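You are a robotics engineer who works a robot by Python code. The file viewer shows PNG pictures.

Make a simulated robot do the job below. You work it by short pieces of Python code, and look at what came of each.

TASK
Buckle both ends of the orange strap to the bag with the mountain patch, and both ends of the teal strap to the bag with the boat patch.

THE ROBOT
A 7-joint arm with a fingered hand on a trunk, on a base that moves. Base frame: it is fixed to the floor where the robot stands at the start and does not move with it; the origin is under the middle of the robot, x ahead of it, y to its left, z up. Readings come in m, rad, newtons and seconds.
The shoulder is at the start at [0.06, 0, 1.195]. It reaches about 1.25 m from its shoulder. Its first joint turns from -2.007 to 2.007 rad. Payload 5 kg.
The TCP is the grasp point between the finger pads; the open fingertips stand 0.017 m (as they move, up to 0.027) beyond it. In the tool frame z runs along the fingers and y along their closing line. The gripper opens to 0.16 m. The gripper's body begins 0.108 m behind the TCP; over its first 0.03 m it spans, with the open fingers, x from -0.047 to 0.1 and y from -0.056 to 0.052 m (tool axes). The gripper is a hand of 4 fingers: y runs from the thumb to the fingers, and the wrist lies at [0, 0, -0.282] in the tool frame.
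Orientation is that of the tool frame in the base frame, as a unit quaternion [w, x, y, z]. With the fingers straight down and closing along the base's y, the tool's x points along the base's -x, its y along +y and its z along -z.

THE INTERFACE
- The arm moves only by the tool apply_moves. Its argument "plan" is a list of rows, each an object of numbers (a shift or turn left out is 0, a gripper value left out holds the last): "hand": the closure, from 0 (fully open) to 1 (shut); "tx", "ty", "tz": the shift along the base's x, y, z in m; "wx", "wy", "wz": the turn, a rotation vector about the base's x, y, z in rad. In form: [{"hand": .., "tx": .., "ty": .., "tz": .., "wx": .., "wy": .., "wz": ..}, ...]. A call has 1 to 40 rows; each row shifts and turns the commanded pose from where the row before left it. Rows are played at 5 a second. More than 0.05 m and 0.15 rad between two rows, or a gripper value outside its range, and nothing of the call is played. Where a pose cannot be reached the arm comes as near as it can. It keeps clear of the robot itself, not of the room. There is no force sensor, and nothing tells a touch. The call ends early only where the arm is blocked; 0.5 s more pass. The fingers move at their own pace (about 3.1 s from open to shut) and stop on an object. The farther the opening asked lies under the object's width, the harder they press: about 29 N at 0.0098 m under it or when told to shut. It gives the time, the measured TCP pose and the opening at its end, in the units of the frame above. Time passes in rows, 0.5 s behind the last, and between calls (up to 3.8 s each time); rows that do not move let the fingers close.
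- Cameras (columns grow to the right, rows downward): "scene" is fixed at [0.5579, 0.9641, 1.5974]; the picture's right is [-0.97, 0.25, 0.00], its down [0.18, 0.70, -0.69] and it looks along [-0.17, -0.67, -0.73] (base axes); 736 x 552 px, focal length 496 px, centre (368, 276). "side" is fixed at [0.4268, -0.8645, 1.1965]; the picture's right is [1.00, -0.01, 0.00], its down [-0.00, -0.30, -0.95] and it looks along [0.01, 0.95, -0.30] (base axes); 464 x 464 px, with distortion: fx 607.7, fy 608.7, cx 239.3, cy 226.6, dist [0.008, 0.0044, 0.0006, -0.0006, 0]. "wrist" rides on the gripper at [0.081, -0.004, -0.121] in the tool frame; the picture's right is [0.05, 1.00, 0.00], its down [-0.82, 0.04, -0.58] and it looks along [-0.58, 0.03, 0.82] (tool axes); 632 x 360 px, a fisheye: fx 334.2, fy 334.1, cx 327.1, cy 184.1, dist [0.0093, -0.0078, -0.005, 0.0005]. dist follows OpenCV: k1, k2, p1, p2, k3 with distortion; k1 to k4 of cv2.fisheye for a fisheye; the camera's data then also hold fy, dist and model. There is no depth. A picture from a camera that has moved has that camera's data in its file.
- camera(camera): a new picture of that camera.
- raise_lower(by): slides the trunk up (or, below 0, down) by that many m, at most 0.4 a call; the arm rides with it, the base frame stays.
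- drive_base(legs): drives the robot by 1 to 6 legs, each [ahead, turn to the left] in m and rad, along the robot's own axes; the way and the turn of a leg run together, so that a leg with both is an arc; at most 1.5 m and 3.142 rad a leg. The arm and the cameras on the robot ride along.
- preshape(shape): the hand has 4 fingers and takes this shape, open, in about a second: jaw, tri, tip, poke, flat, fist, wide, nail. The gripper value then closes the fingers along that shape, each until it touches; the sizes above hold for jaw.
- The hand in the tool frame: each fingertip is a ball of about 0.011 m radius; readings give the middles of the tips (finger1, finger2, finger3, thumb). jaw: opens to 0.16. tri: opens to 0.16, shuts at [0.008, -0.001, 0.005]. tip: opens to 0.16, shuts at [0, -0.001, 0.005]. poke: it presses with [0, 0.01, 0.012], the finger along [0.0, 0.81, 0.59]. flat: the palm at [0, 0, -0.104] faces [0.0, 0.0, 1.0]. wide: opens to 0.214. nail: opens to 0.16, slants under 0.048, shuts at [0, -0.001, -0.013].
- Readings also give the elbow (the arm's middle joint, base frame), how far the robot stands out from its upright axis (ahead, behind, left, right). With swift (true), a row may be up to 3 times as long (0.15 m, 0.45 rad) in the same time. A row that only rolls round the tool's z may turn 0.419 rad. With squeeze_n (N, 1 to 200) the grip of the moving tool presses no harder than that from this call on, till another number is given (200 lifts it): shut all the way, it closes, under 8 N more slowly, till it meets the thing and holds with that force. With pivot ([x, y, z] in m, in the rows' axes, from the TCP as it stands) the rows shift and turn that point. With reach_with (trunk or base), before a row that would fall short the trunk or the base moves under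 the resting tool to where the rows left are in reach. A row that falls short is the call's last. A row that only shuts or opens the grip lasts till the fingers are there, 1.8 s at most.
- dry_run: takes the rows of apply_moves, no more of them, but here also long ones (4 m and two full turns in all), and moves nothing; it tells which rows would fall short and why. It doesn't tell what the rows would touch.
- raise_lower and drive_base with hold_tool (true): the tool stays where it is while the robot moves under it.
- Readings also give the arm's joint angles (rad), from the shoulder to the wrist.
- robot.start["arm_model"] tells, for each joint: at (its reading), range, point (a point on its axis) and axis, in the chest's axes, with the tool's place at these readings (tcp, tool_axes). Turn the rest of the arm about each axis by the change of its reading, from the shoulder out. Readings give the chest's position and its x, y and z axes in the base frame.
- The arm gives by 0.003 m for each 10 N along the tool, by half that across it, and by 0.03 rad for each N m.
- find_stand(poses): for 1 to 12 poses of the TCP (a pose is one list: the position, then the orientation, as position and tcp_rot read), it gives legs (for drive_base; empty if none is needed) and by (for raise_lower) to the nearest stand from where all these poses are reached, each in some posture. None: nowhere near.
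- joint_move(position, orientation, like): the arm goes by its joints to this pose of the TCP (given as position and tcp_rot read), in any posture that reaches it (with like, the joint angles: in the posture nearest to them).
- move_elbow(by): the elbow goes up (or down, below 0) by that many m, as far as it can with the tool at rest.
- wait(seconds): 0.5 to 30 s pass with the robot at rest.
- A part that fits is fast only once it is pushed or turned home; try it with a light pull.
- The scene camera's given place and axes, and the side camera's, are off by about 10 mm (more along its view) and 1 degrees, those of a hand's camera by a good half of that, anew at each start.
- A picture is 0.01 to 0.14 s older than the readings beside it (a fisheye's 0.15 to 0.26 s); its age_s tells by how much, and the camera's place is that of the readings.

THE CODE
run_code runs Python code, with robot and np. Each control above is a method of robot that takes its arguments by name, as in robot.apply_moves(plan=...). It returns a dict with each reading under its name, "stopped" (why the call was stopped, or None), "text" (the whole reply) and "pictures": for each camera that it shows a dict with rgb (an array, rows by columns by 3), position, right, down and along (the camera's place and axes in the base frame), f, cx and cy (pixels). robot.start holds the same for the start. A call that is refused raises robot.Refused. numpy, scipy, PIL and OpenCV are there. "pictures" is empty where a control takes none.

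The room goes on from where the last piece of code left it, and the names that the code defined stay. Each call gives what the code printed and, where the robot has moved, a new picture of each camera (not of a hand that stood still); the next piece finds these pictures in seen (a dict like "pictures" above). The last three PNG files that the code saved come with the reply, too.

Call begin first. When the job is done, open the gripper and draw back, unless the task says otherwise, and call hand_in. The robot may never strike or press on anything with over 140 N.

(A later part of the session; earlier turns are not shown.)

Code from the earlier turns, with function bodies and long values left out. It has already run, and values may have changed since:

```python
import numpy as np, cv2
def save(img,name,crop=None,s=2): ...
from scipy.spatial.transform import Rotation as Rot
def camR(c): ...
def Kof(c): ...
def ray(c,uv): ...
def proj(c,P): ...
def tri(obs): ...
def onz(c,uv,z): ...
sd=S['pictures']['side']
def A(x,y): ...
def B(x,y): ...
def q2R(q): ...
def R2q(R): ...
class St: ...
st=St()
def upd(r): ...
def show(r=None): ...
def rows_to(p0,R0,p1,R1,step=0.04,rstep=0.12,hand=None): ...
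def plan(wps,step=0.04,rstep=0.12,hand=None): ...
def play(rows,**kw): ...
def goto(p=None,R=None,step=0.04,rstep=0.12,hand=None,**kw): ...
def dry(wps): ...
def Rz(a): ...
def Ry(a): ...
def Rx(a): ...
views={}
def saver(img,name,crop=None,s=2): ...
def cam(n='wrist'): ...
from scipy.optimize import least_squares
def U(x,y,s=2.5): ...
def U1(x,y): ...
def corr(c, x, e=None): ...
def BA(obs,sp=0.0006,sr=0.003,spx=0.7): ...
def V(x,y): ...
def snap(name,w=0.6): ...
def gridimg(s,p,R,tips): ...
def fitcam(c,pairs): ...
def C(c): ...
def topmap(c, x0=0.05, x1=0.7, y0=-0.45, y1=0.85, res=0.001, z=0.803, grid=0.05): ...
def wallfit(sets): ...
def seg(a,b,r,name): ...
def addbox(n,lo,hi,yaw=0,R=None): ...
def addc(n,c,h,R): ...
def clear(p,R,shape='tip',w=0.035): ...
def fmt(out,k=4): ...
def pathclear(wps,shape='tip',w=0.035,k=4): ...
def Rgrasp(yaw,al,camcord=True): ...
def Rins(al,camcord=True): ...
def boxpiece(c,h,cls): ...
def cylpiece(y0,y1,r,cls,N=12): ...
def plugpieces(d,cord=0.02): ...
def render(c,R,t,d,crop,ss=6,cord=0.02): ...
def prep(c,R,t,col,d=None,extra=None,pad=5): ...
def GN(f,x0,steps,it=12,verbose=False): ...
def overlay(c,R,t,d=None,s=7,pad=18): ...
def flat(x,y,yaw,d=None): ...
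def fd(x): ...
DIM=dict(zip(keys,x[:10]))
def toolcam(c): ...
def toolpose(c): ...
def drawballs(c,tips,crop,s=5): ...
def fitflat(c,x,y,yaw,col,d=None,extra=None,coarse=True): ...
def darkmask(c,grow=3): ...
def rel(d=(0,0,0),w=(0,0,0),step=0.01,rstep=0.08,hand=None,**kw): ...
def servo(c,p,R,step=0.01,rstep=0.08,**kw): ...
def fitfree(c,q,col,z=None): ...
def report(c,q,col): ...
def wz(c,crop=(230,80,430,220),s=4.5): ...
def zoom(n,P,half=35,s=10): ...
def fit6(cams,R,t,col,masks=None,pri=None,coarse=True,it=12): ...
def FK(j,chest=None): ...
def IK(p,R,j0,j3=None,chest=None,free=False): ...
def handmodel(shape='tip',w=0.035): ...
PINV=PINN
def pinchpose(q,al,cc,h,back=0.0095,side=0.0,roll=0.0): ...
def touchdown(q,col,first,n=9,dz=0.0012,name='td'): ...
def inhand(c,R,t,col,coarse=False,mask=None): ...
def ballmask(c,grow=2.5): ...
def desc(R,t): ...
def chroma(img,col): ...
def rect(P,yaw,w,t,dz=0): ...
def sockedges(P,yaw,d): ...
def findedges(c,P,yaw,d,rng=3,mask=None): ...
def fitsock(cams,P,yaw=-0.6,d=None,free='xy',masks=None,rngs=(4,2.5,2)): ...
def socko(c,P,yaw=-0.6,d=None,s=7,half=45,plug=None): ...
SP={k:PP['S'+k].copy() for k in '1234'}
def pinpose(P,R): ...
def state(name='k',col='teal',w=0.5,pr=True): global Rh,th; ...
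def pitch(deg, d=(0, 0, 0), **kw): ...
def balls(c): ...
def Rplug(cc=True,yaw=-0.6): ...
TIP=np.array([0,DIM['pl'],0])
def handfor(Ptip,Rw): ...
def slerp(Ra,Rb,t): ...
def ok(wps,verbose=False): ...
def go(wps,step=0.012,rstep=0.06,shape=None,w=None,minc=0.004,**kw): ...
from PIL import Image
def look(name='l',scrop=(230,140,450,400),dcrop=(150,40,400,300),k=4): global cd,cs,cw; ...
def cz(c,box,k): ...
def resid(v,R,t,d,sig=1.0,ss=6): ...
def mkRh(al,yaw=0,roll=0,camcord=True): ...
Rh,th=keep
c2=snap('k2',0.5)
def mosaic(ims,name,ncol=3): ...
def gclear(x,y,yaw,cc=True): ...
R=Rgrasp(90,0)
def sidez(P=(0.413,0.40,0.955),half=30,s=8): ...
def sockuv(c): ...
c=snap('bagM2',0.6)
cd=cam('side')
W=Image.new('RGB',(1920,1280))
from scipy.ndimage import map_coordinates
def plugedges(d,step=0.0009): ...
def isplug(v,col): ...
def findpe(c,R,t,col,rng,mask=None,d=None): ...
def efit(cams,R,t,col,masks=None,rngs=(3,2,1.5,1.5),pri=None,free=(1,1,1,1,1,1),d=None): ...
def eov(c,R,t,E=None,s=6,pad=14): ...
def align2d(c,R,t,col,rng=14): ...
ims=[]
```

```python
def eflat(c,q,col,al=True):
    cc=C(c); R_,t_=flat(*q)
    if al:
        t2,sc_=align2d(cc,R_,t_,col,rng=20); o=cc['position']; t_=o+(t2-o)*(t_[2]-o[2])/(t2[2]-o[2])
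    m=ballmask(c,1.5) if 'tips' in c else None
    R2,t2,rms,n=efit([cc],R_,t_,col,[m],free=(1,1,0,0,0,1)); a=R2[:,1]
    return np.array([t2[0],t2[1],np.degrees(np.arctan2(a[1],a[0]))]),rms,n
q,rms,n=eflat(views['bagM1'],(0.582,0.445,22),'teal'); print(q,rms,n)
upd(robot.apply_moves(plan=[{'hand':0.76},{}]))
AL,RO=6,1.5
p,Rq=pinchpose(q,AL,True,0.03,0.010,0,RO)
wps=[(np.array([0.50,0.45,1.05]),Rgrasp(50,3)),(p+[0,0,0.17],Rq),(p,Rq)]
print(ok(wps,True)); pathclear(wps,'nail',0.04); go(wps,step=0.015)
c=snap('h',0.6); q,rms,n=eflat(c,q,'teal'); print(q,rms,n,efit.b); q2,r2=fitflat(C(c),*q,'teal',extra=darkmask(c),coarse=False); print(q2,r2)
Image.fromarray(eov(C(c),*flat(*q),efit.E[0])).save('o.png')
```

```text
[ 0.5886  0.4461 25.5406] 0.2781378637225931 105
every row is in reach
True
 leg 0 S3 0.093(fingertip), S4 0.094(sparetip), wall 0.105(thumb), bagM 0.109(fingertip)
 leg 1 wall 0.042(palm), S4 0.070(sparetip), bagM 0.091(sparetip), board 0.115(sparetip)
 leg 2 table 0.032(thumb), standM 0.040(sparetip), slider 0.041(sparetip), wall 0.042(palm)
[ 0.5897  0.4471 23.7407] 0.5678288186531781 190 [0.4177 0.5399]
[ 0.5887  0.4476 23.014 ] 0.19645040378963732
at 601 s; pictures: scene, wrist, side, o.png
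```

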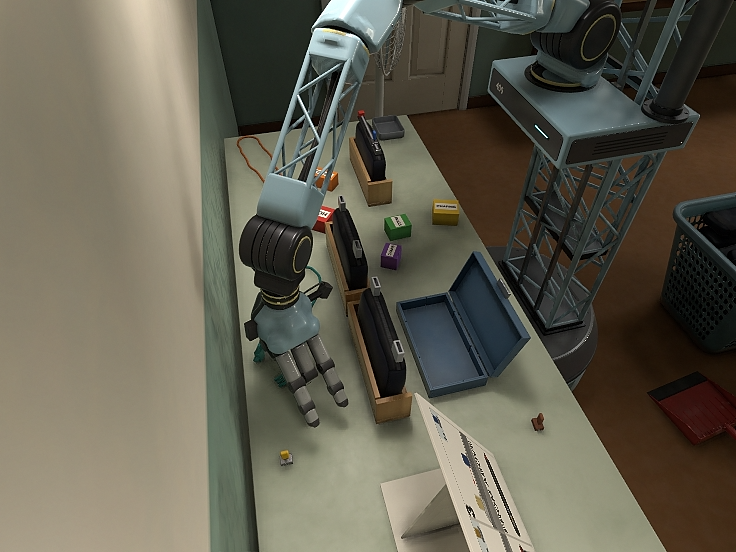

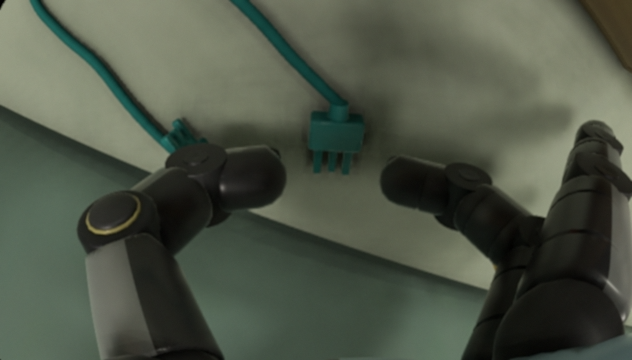

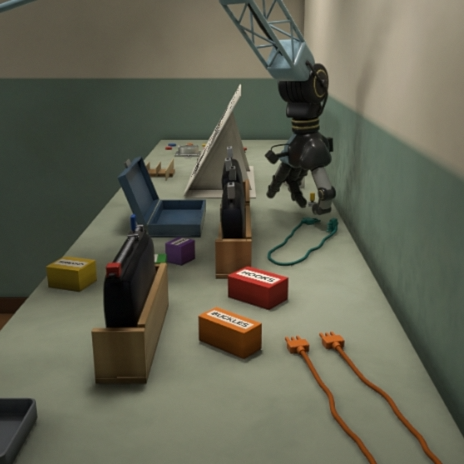

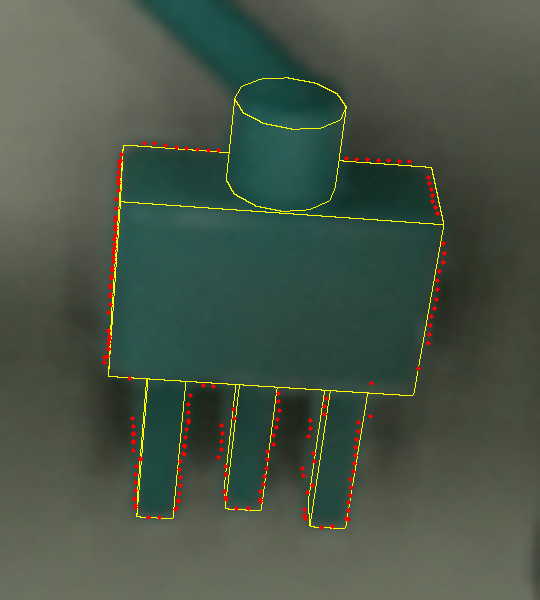

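```python
CORD=0.0
def report(c,q,col):
    q,rms,n=eflat(c,q,col,al=False); tp,tR=toolpose(c); pin=tp+tR@PINV
    a=np.array([np.cos(np.radians(q[2])),np.sin(np.radians(q[2])),0]); s=np.cross(a,[0,0,1]); d=pin-flat(*q)[1]
    yw=np.degrees(np.arctan2(-tR[1,0],-tR[0,0]))
    print('q',q,'rms %.2f n %d'%(rms,n),'pinch: back %.4f right %.4f z %.4f hand yaw %.1f'%(-d@a,d@s,pin[2],yw),'uv',proj(C(c),flat(*q)[1])[0].round(2),'tcpz %.4f'%c['tp'][2]); return q
p,Rq=pinchpose(q,AL,True,0.012,0.010,0,RO); servo(c,p,Rq,step=0.004); c=snap('h',0.5); q=report(c,q,'teal')
p,Rq=pinchpose(q,AL,True,0.004,0.010,0,RO); servo(c,p,Rq,step=0.003); c=snap('h',0.5); q=report(c,q,'teal')
q,c=touchdown(q,'teal',0.0015)
print(st.r['fingertips'])
Image.fromarray(wz(c,(230,100,430,260),5)).save('o.png')
```

```text
q [ 0.5905  0.4475 23.7538] rms 0.50 n 184 pinch: back 0.0109 right -0.0003 z 0.8252 hand yaw 23.6 uv [330.26 167.68] tcpz 0.8120
q [ 0.5897  0.4472 23.1515] rms 0.57 n 192 pinch: back 0.0098 right -0.0003 z 0.8154 hand yaw 23.6 uv [330.62 179.21] tcpz 0.8020
q [ 0.589   0.4467 23.1514] rms 0.52 n 183 pinch: back 0.0091 right -0.0004 z 0.8134 hand yaw 23.6 uv [330.62 180.8 ] tcpz 0.8031
q [ 0.5901  0.4468 23.306 ] rms 0.50 n 184 pinch: back 0.0097 right 0.0001 z 0.8124 hand yaw 23.5 uv [331.85 183.33] tcpz 0.8009
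q [ 0.5894  0.4476 23.764 ] rms 0.56 n 172 pinch: back 0.0099 right 0.0008 z 0.8113 hand yaw 23.6 uv [333.46 185.33] tcpz 0.7997
q [ 0.5892  0.4471 23.3886] rms 0.55 n 178 pinch: back 0.0098 right 0.0011 z 0.8106 hand yaw 23.7 uv [334.04 186.14] tcpz 0.7991
q [ 0.5892  0.4473 23.4161] rms 0.51 n 176 pinch: back 0.0100 right 0.0010 z 0.8110 hand yaw 23.7 uv [333.93 185.86] tcpz 0.7995
[[0.0306, 0.1237, -0.0139], [-0.0004, 0.0296, -0.0113], [-0.0299, 0.125, -0.0145], [0.0, -0.032, -0.0138]]
at 609 s; pictures: scene, wrist, side, o.png
```

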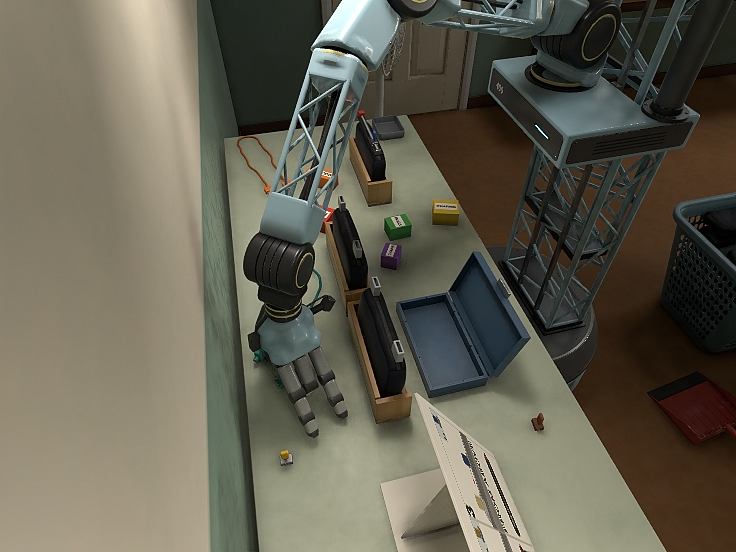

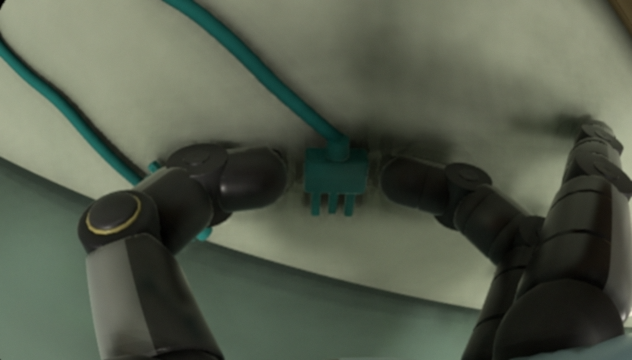

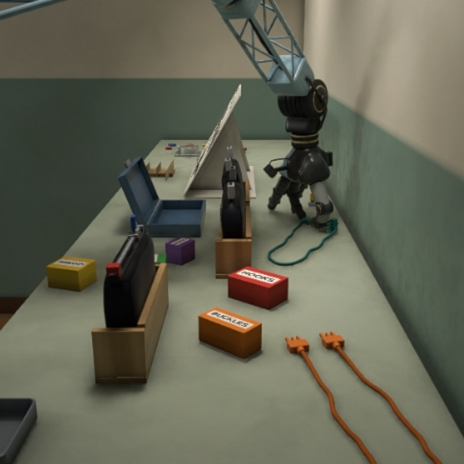

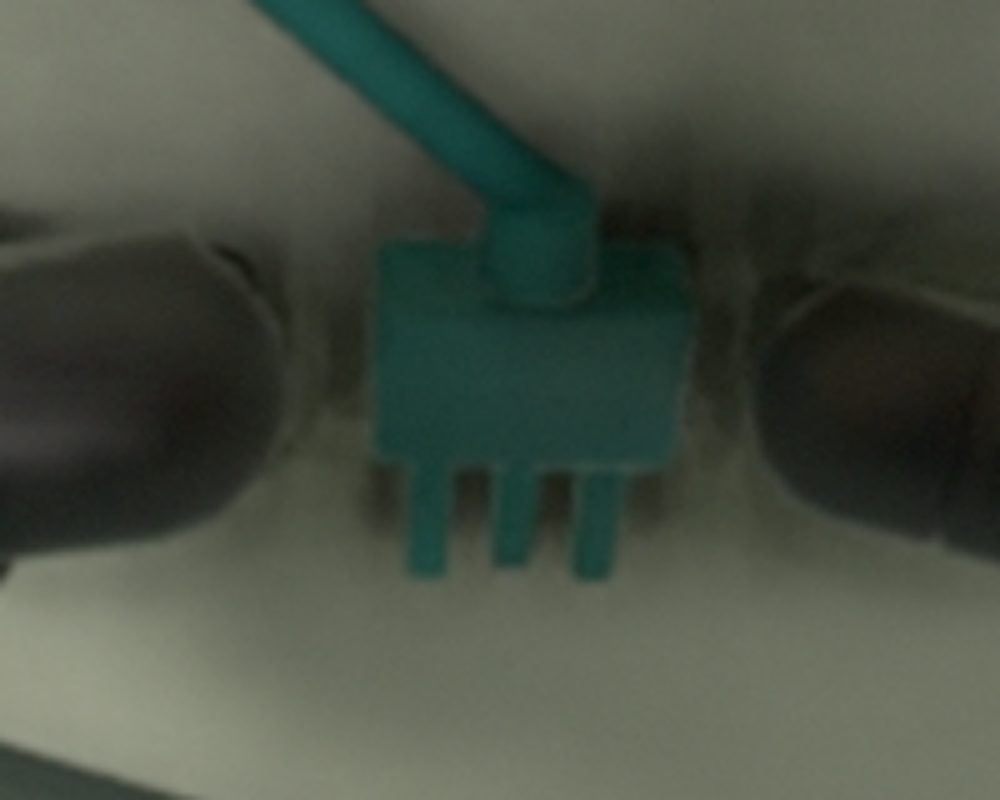

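```python
def estate(name='k',col='teal',w=0.5,pr=True,al=False):
    global Rh,th
    c=snap(name,w); tc=toolcam(c); t0=th
    if al: t0,_=align2d(tc,Rh,th,col)
    Rh,th,rms,n=efit([tc],Rh,t0,col,[ballmask(c,1.5)]); p0,R_=toolpose(c); Rw=R_@Rh; tw=p0+R_@th
    if pr: print(desc(Rh,th),'rms %.2f n %d'%(rms,n),'w',st.r['gripper_width'],'| tip',tw+Rw@TIP,'axis',Rw[:,1].round(3))
    estate.im=eov(tc,Rh,th,efit.E[0],s=5); return c,Rw,tw
def closelift(c,q,col):
    global Rh,th
    p0,R_=toolpose(c); Rf,tf=flat(*q); Rh=R_.T@Rf; th=R_.T@(tf-p0); ims=[]
    upd(robot.apply_moves(plan=[{'hand':1.0},{},{},{}],squeeze_n=5)); estate('g',col,al=True); ims.append(estate.im)
    rel((0,0,0.012),step=0.004); estate('g',col,al=True); ims.append(estate.im)
    upd(robot.apply_moves(plan=[{},{},{}],squeeze_n=12)); estate('g',col,al=True); ims.append(estate.im)
    upd(robot.apply_moves(plan=[{},{},{}],squeeze_n=20)); estate('g',col,al=True); ims.append(estate.im)
    print(st.r['fingertips']); mosaic(ims,'m.png',4)
closelift(c,q,'teal')
```

```text
alpha 4.3  yaw -1.5 roll 2.3  pinch in plug frame[-0.0021 -0.0119  0.0085] rms 0.58 n 146 w 0.0222 | tip [0.6083 0.454  0.8041] axis [0.926 0.377 0.029]
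alpha 4.6  yaw -0.5 roll -1.8  pinch in plug frame[-0.0028 -0.0093  0.006 ] rms 0.37 n 161 w 0.0215 | tip [0.6069 0.4514 0.8151] axis [0.919 0.394 0.023]
alpha 4.3  yaw -0.2 roll -2.3  pinch in plug frame[-0.0028 -0.0101  0.007 ] rms 0.38 n 170 w 0.02 | tip [0.6078 0.4525 0.8159] axis [0.918 0.396 0.029]
alpha 3.7  yaw -1.2 roll -0.5  pinch in plug frame[-0.002  -0.0097  0.0067] rms 0.36 n 175 w 0.0195 | tip [0.6074 0.4523 0.8165] axis [0.924 0.381 0.038]
[[0.0304, 0.0994, 0.0021], [0.0006, 0.0194, -0.012], [-0.0301, 0.0944, 0.0045], [-0.0003, -0.0246, -0.0137]]
at 616 s; pictures: scene, wrist, side, m.png
```

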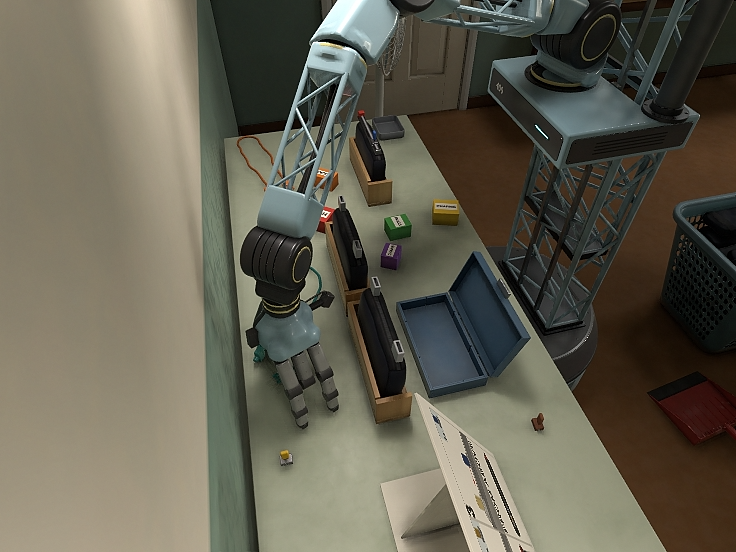

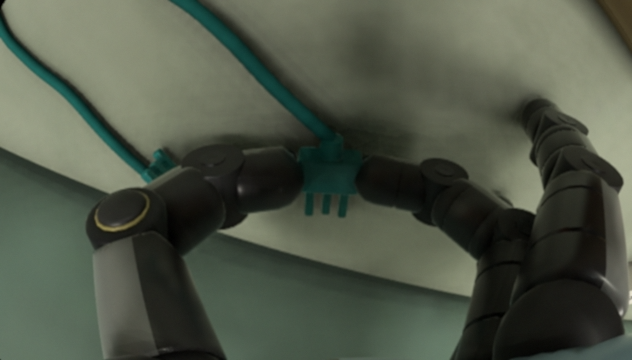

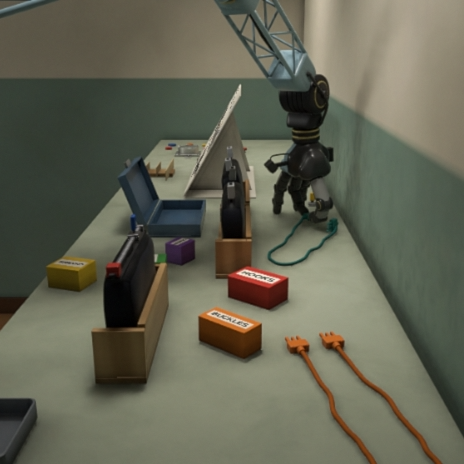

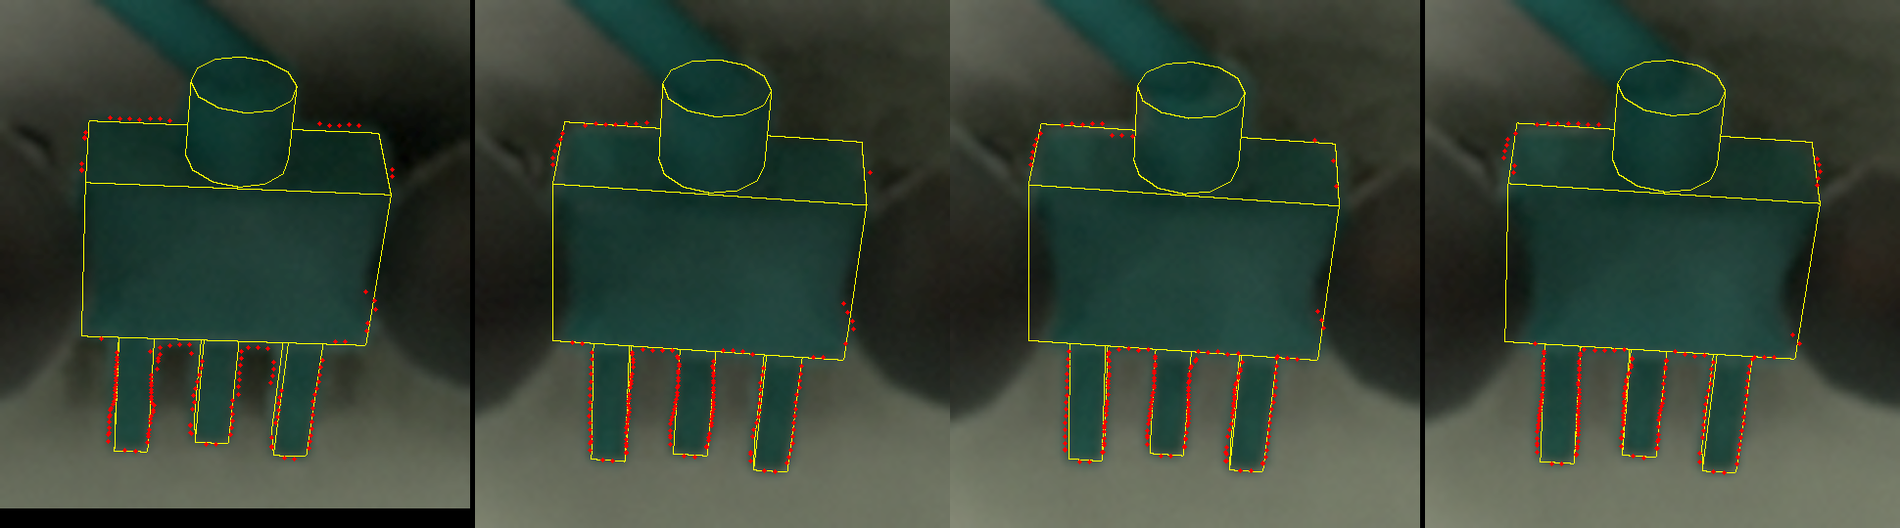

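```python
R=st.R.copy(); p=st.p.copy()
wps=[(p+[0,0,0.06],R),(np.array([0.565,0.33,1.02]),Rgrasp(25,2)),(np.array([0.56,0.29,1.05]),Rgrasp(95,2)),(np.array([0.555,0.28,1.07]),Rz(-55)@Rins(60)),(np.array([0.545,0.28,1.06]),Rz(-25)@Rins(25)),(np.array([0.52,0.29,1.05]),Rins(6))]
print(ok(wps,True)); pathclear(wps,'nail',0.02)
go(wps,step=0.008,rstep=0.05)
c,Rw,tw=estate('k',w=0.8)
look(scrop=(200,150,450,430),k=3,dcrop=(180,40,400,320)); Image.fromarray(estate.im).save('o.png')
```

```text
every row is in reach
True
 leg 0 table -0.001(sparein), slider 0.031(sparetip), wall 0.038(palm), bagM 0.043(cam)
 leg 1 wall 0.038(palm), standM 0.047(sparetip), slider 0.053(sparein), bagM 0.054(sparetip)
 leg 2 wall 0.028(thumb), S3 0.075(sparein), S2 0.077(sparein), bagM 0.093(sparein)
 leg 3 wall 0.029(thumb), S2 0.085(sparein), S3 0.108(sparein), bagB 0.109(sparein)
 leg 4 wall 0.061(thumb), S1 0.086(sparetip), S2 0.097(sparein), S3 0.100(palm)
 leg 5 S2 0.042(palm), bagB 0.067(palm), S3 0.072(palm), S1 0.083(spare)
alpha 3.2  yaw -1.3 roll -0.2  pinch in plug frame[-0.0017 -0.0103  0.0075] rms 0.30 n 182 w 0.0189 | tip [0.5115 0.2905 1.0232] axis [-0.053  0.021 -0.998]
at 638 s; pictures: scene, wrist, side, l.png, o.png
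```

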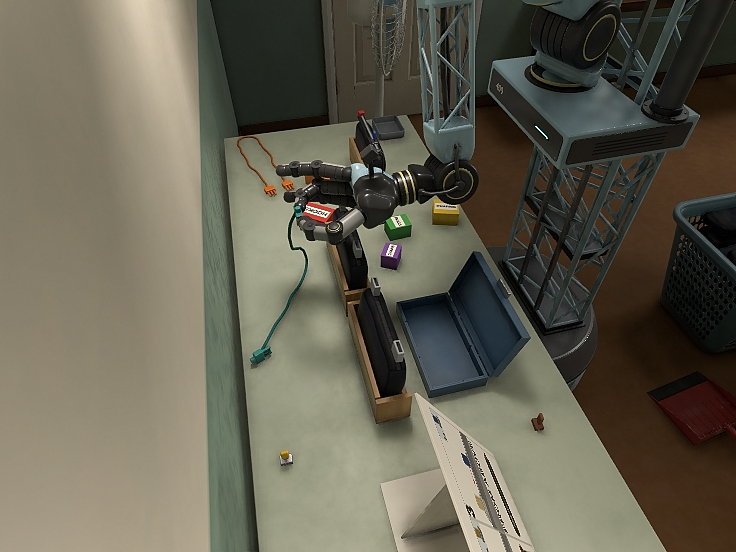

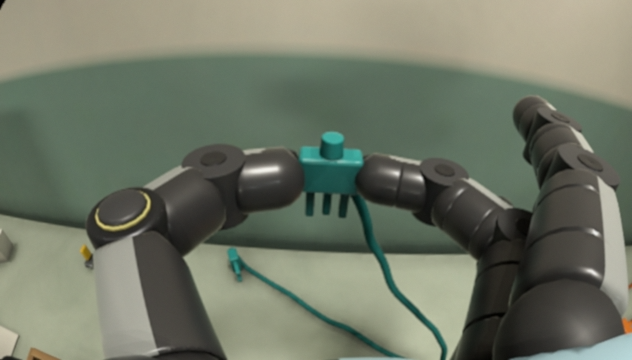

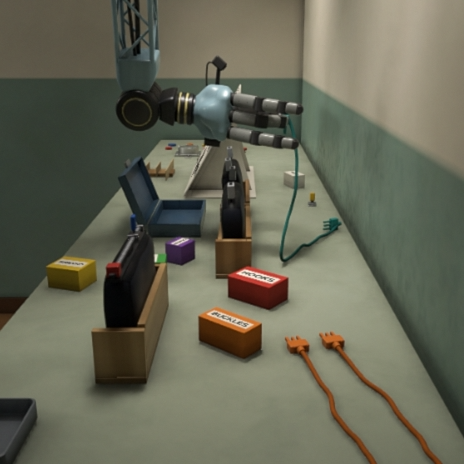

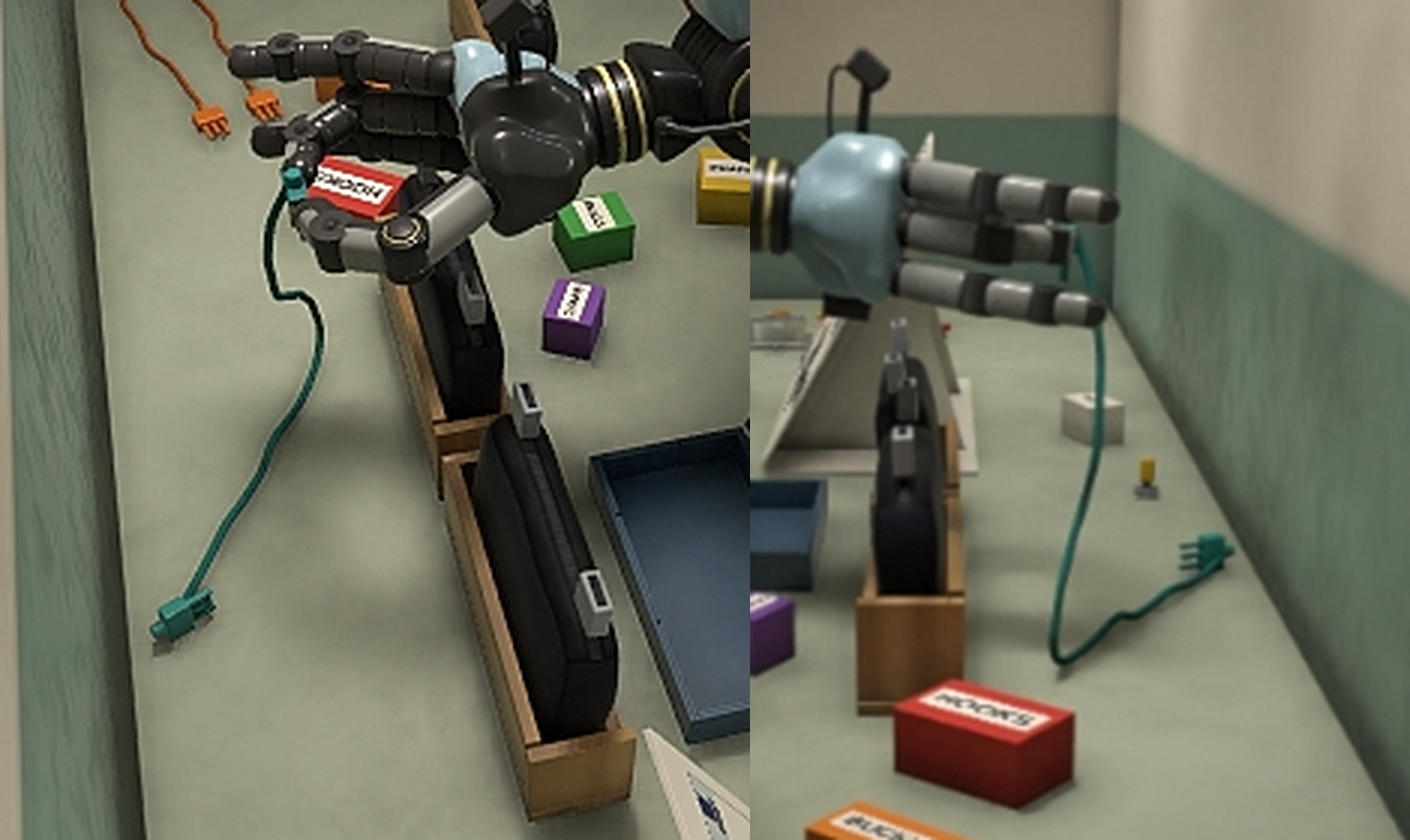

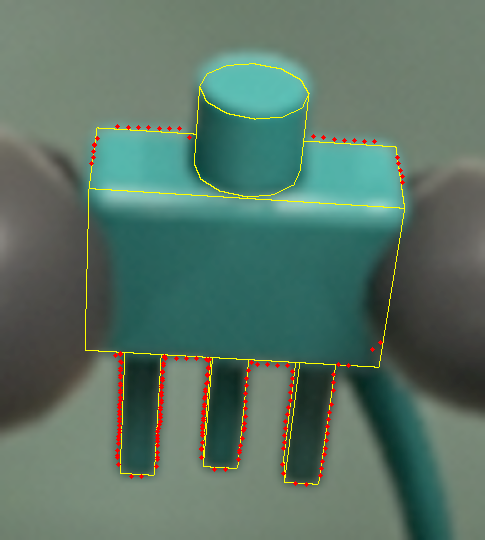

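```python
def Rwt(tilt=0,up=0,yaw=-0.6,camcord=True):
    # plug prongs down; tilt>0: hand pitched further down (prongs toward -x); up>0: the -y side raised
    B=np.array([[0,0,-1],[1,0,0],[0,-1,0.]]) if camcord else np.array([[0,0,-1],[1,0,0],[0,-1,0.]])
    return Rz(yaw)@Rx(-up)@Ry(tilt)@B
print(Rwt(3,2)[:,1], Rwt(3,2)@[-1,0,0])
for tilt,up in ((0,0),(2,0),(2,2),(4,2)):
    for dep in (0,0.010,0.0177):
        p,R=handfor(SP['2']-[0,0,dep],Rwt(tilt,up)); d=clear(p,R,'nail',0.02); d.pop('S2'); 
        sp=p+R@np.array(st.r['fingertips'][2])
        print(tilt,up,dep,fmt(d),'spare low',sp.round(4))
```

```text
[-0.0527 -0.0343 -0.998 ] [-0.0105 -0.9993  0.0349]
0 0 0 S1 -0.005(sparetip), bagB 0.015(sparein), lid 0.031(wrist), S3 0.033(thumb) spare low [0.4177 0.193  0.9559]
0 0 0.01 S1 -0.005(sparetip), bagB 0.005(sparein), lid 0.023(wrist), S3 0.029(thumb) spare low [0.4177 0.193  0.9459]
0 0 0.0177 S1 -0.005(sparetip), bagB -0.002(sparein), lid 0.017(wrist), S3 0.027(thumb) spare low [0.4177 0.193  0.9382]
2 0 0 S1 -0.005(sparetip), bagB 0.015(sparein), S3 0.033(thumb), lid 0.038(wrist) spare low [0.4176 0.193  0.9556]
2 0 0.01 S1 -0.005(sparetip), bagB 0.005(sparein), S3 0.029(thumb), lid 0.030(wrist) spare low [0.4176 0.193  0.9456]
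2 0 0.0177 S1 -0.005(sparetip), bagB -0.003(sparein), lid 0.024(wrist), S3 0.026(thumb) spare low [0.4176 0.193  0.9379]
2 2 0 S1 -0.004(sparetip), bagB 0.019(sparein), S3 0.032(thumb), lid 0.038(wrist) spare low [0.4176 0.1929 0.959 ]
2 2 0.01 S1 -0.005(sparetip), bagB 0.009(sparein), S3 0.027(thumb), lid 0.029(wrist) spare low [0.4176 0.1929 0.949 ]
2 2 0.0177 S1 -0.005(sparetip), bagB 0.001(sparein), lid 0.023(wrist), S3 0.025(thumb) spare low [0.4176 0.1929 0.9413]
4 2 0 S1 -0.003(sparetip), bagB 0.019(sparein), S3 0.032(thumb), bagM 0.043(thumb) spare low [0.4175 0.1929 0.9587]
4 2 0.01 S1 -0.005(sparetip), bagB 0.009(sparein), S3 0.027(thumb), bagM 0.033(thumb) spare low [0.4175 0.1929 0.9487]
4 2 0.0177 S1 -0.005(sparetip), bagB 0.001(sparein), S3 0.025(thumb), bagM 0.026(thumb) spare low [0.4175 0.1929 0.941 ]
at 638 s; pictures: none, as the robot has not moved
```

```python
S=SP['2'].copy(); Rt=Rwt(1,1)
p,R=handfor(S+[-0.010,0,0.013],Rt)
wps=[(np.array([0.45,0.29,1.04]),R),(p+[0,0,0.015],R),(p,R)]
print(ok(wps,True)); go(wps,step=0.007,rstep=0.04)
def plugmask(c,Rw,tw,grow=3):
    H,Wd=c['rgb'].shape[:2]; lab=render(C(c),Rw,tw,DIM,(0,0,Wd,H),1,0)>0
    m=cv2.dilate(lab.astype(np.uint8),cv2.getStructuringElement(cv2.MORPH_ELLIPSE,(2*grow+1,2*grow+1)))==0
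    te=(isplug(cv2.GaussianBlur(c['rgb'],(0,0),1).astype(np.float32),COL)>0.22).astype(np.uint8)
    return m&ballmask(c)&(cv2.dilate(te,np.ones((5,5),np.uint8))==0)
COL='teal'
def ins(S,free='xy',yaw=-0.6,w=0.5,fit=True):
    c,Rw,tw=estate('i',COL,w)
    if fit:
        P,yw,d,res,n=fitsock([C(c)],S,yaw,free=free,masks=[plugmask(c,Rw,tw)],rngs=(3.5,2,1.5))
    else: P,yw,res,n=S,yaw,0,0
    tip=tw+Rw@TIP; o=C(c)['position']; v=(tip-o)/np.linalg.norm(tip-o); hit=tip+v*(P[2]-tip[2])/v[2]
    print('sock',P,'yaw %.1f res %.2f n %d'%(yw,res,n),'| tip-sock mm',((tip-P)*1e3).round(1),'| along ray mm',((hit-P)*1e3).round(1),'plug yaw %.1f'%(np.degrees(np.arctan2(-Rw[0,0]*np.sign(Rw[1,0]),abs(Rw[1,0])))))
    ins.im=socko(C(c),P,yw,s=7,half=55,plug=(Rw,tw)); u,vv=proj(C(c),P)[0].astype(int); ins.raw=wz(c,(u-55,vv-55,u+55,vv+55),7); ins.v=v; ins.hit=hit; ins.tip=tip
    return c,Rw,tw,P
c,Rw,tw,P=ins(S,'xya',w=0.8); mosaic([ins.raw,ins.im],'m.png')
look(scrop=(280,170,450,330),k=5,dcrop=(150,90,320,250))
```

```text
every row is in reach
True
alpha 6.2  yaw -1.3 roll -0.3  pinch in plug frame[-0.0017 -0.01    0.0068] rms 0.28 n 163 w 0.019 | tip [0.4008 0.2892 0.9706] axis [ 0.038 -0.022 -0.999]
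sock [0.4116 0.2887 0.9583] yaw -0.2 res 0.40 n 22 | tip-sock mm [-10.7   0.6  12.3] | along ray mm [ 2.3 -0.5  0. ] plug yaw -0.4
at 643 s; pictures: scene, wrist, side, m.png, l.png
```

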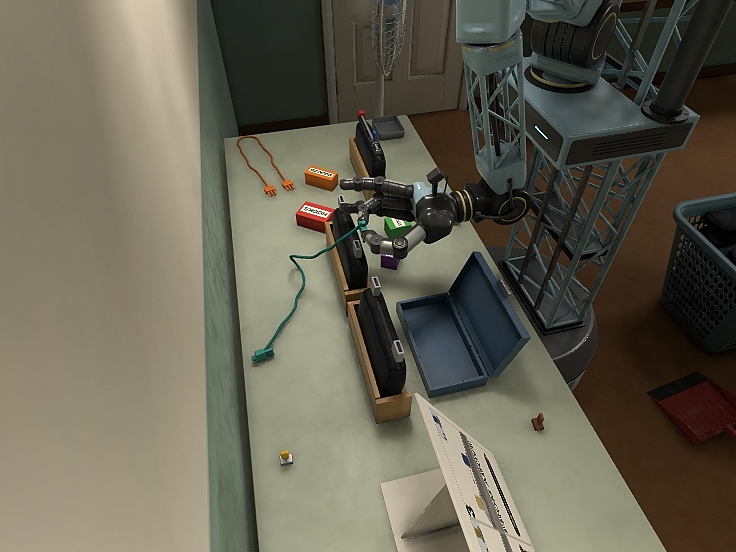

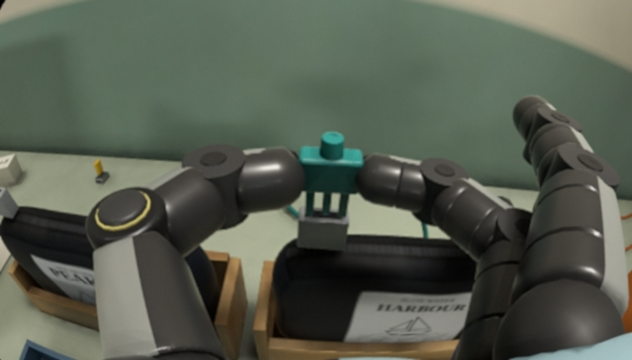

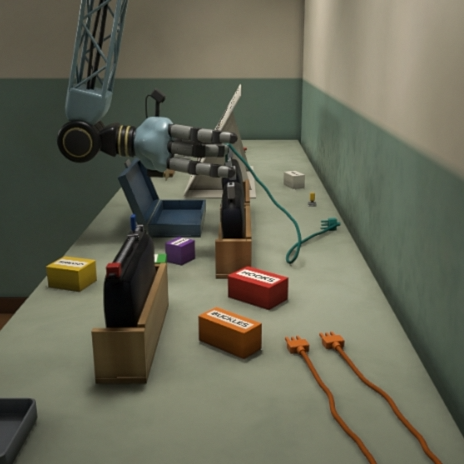

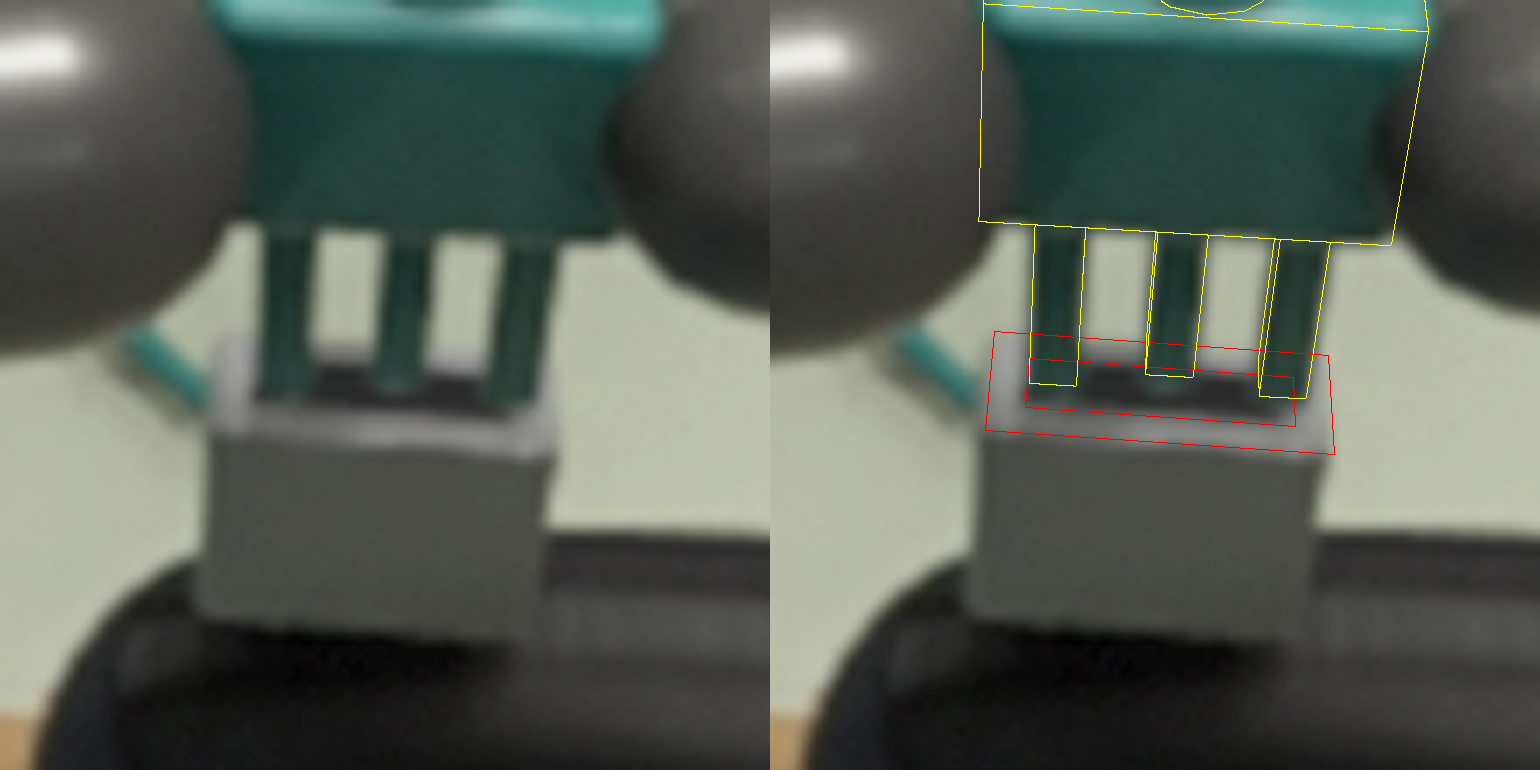

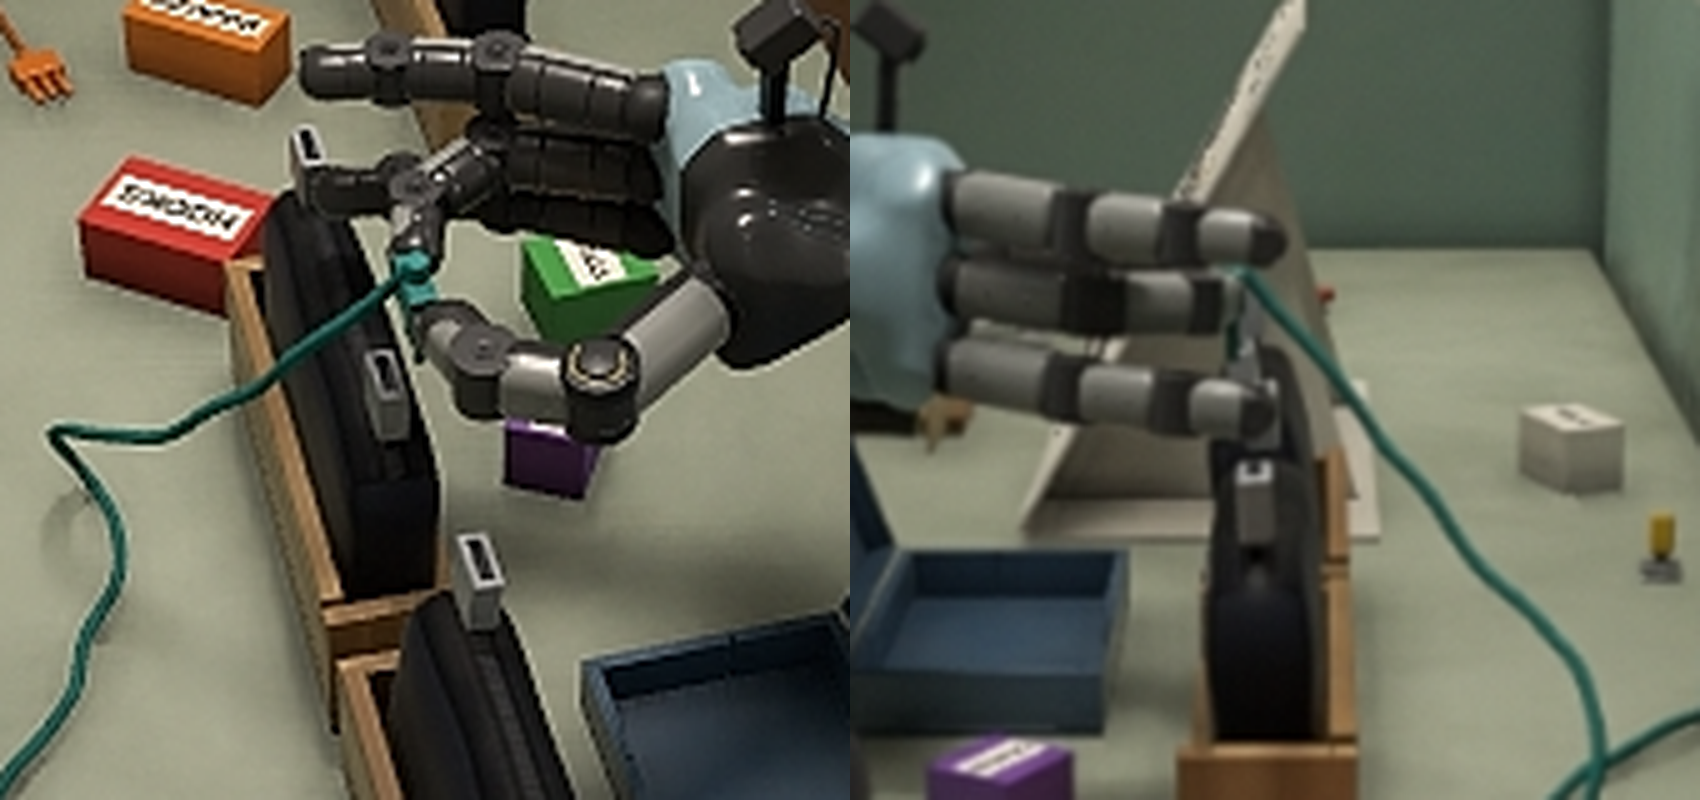

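```python
ck=views['k']; Rh,th,rms,n=efit([toolcam(ck)],Rh,th,'teal',[ballmask(ck,1.5)]); print(desc(Rh,th),rms,n); Rh0,th0=Rh.copy(),th.copy()
def shift(c,ref,box=(300,128,366,196)):
    x0,y0,x1,y1=box; f=lambda c:cv2.GaussianBlur(np.clip(isplug(c['rgb'].astype(np.float32),COL),0.05,0.3),(0,0),0.8)
    r=cv2.matchTemplate(f(c)[y0-10:y1+10,x0-10:x1+10],f(ref)[y0:y1,x0:x1],cv2.TM_CCOEFF_NORMED); j,i=np.unravel_index(r.argmax(),r.shape)
    sub=lambda a,b,c_:0.5*(a-c_)/(a-2*b+c_)
    if 0<i<20 and 0<j<20: return np.array([i-10+sub(*r[j,i-1:i+2]),j-10+sub(*r[j-1:j+2,i]),r.max()]).round(2)
    return np.array([i-10,j-10,r.max()])
def ins(S,free='xy',yaw=-0.6,w=0.5,fit=True,scene=True):
    c=snap('i',w); p0,R_=toolpose(c); Rw=R_@Rh; tw=p0+R_@th
    if fit: P,yw,d,res,n=fitsock([C(c)],S,yaw,free=free,masks=[plugmask(c,Rw,tw)],rngs=(3.5,2,1.5))
    else: P,yw,res,n=S,yaw,0,0
    tip=tw+Rw@TIP; o=C(c)['position']; v=(tip-o)/np.linalg.norm(tip-o); hit=tip+v*(P[2]-tip[2])/v[2]
    print('sock',P,'yaw %.1f res %.2f n %d'%(yw,res,n),'| tip-sock',((tip-P)*1e3).round(1),'| ray',((hit-P)*1e3).round(1)[:2],'plug yaw %.1f'%(np.degrees(np.arctan2(-Rw[0,0]*np.sign(Rw[1,0]),abs(Rw[1,0])))),'axis',Rw[:,1].round(3),'slip px',shift(c,ins.ref),'w',st.r['gripper_width'])
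    u,vv=proj(C(c),P)[0].astype(int); ins.im=socko(C(c),P,yw,s=6,half=50,plug=(Rw,tw)); ins.raw=wz(c,(u-50,vv-50,u+50,vv+50),6); ins.v=v; ins.hit=hit; ins.tip=tip
    if scene:
        s_=cam('scene'); ins.sc=s_; u,vv=proj(C(s_),P)[0].astype(int); ins.scn=wz(s_,(u-20,vv-26,u+20,vv+14),15)
    return c,Rw,tw,P
ins.ref=ck
c,Rw,tw,P=ins(S,'xya'); a=[ins.raw,ins.im,ins.scn]
tgt=P-ins.v*(0.0045/abs(ins.v[2])); p,R=handfor(tgt,Rwt(1,1,-0.4)); servo(c,p,R,step=0.002,rstep=0.02)
c,Rw,tw,P=ins(P,'xya'); mosaic(a+[ins.raw,ins.im,ins.scn],'m.png')
```

```text
alpha 3.2  yaw -1.3 roll -0.2  pinch in plug frame[-0.0017 -0.0103  0.0075] 0.29613240370780214 180
sock [0.4115 0.2886 0.9583] yaw -1.0 res 0.47 n 22 | tip-sock [-11.4   0.6  11.7] | ray [ 0.8 -0.4] plug yaw -0.4 axis [-0.015 -0.021 -1.   ] slip px [ 0.1  -1.04  0.97] w 0.019
sock [0.4112 0.2889 0.9583] yaw 0.1 res 0.11 n 8 | tip-sock [-3.3  0.9  3.4] | ray [0.3 0.6] plug yaw -0.5 axis [-0.014 -0.021 -1.   ] slip px [ 0.   -1.1   0.97] w 0.019
at 646 s; pictures: scene, wrist, side, m.png
```

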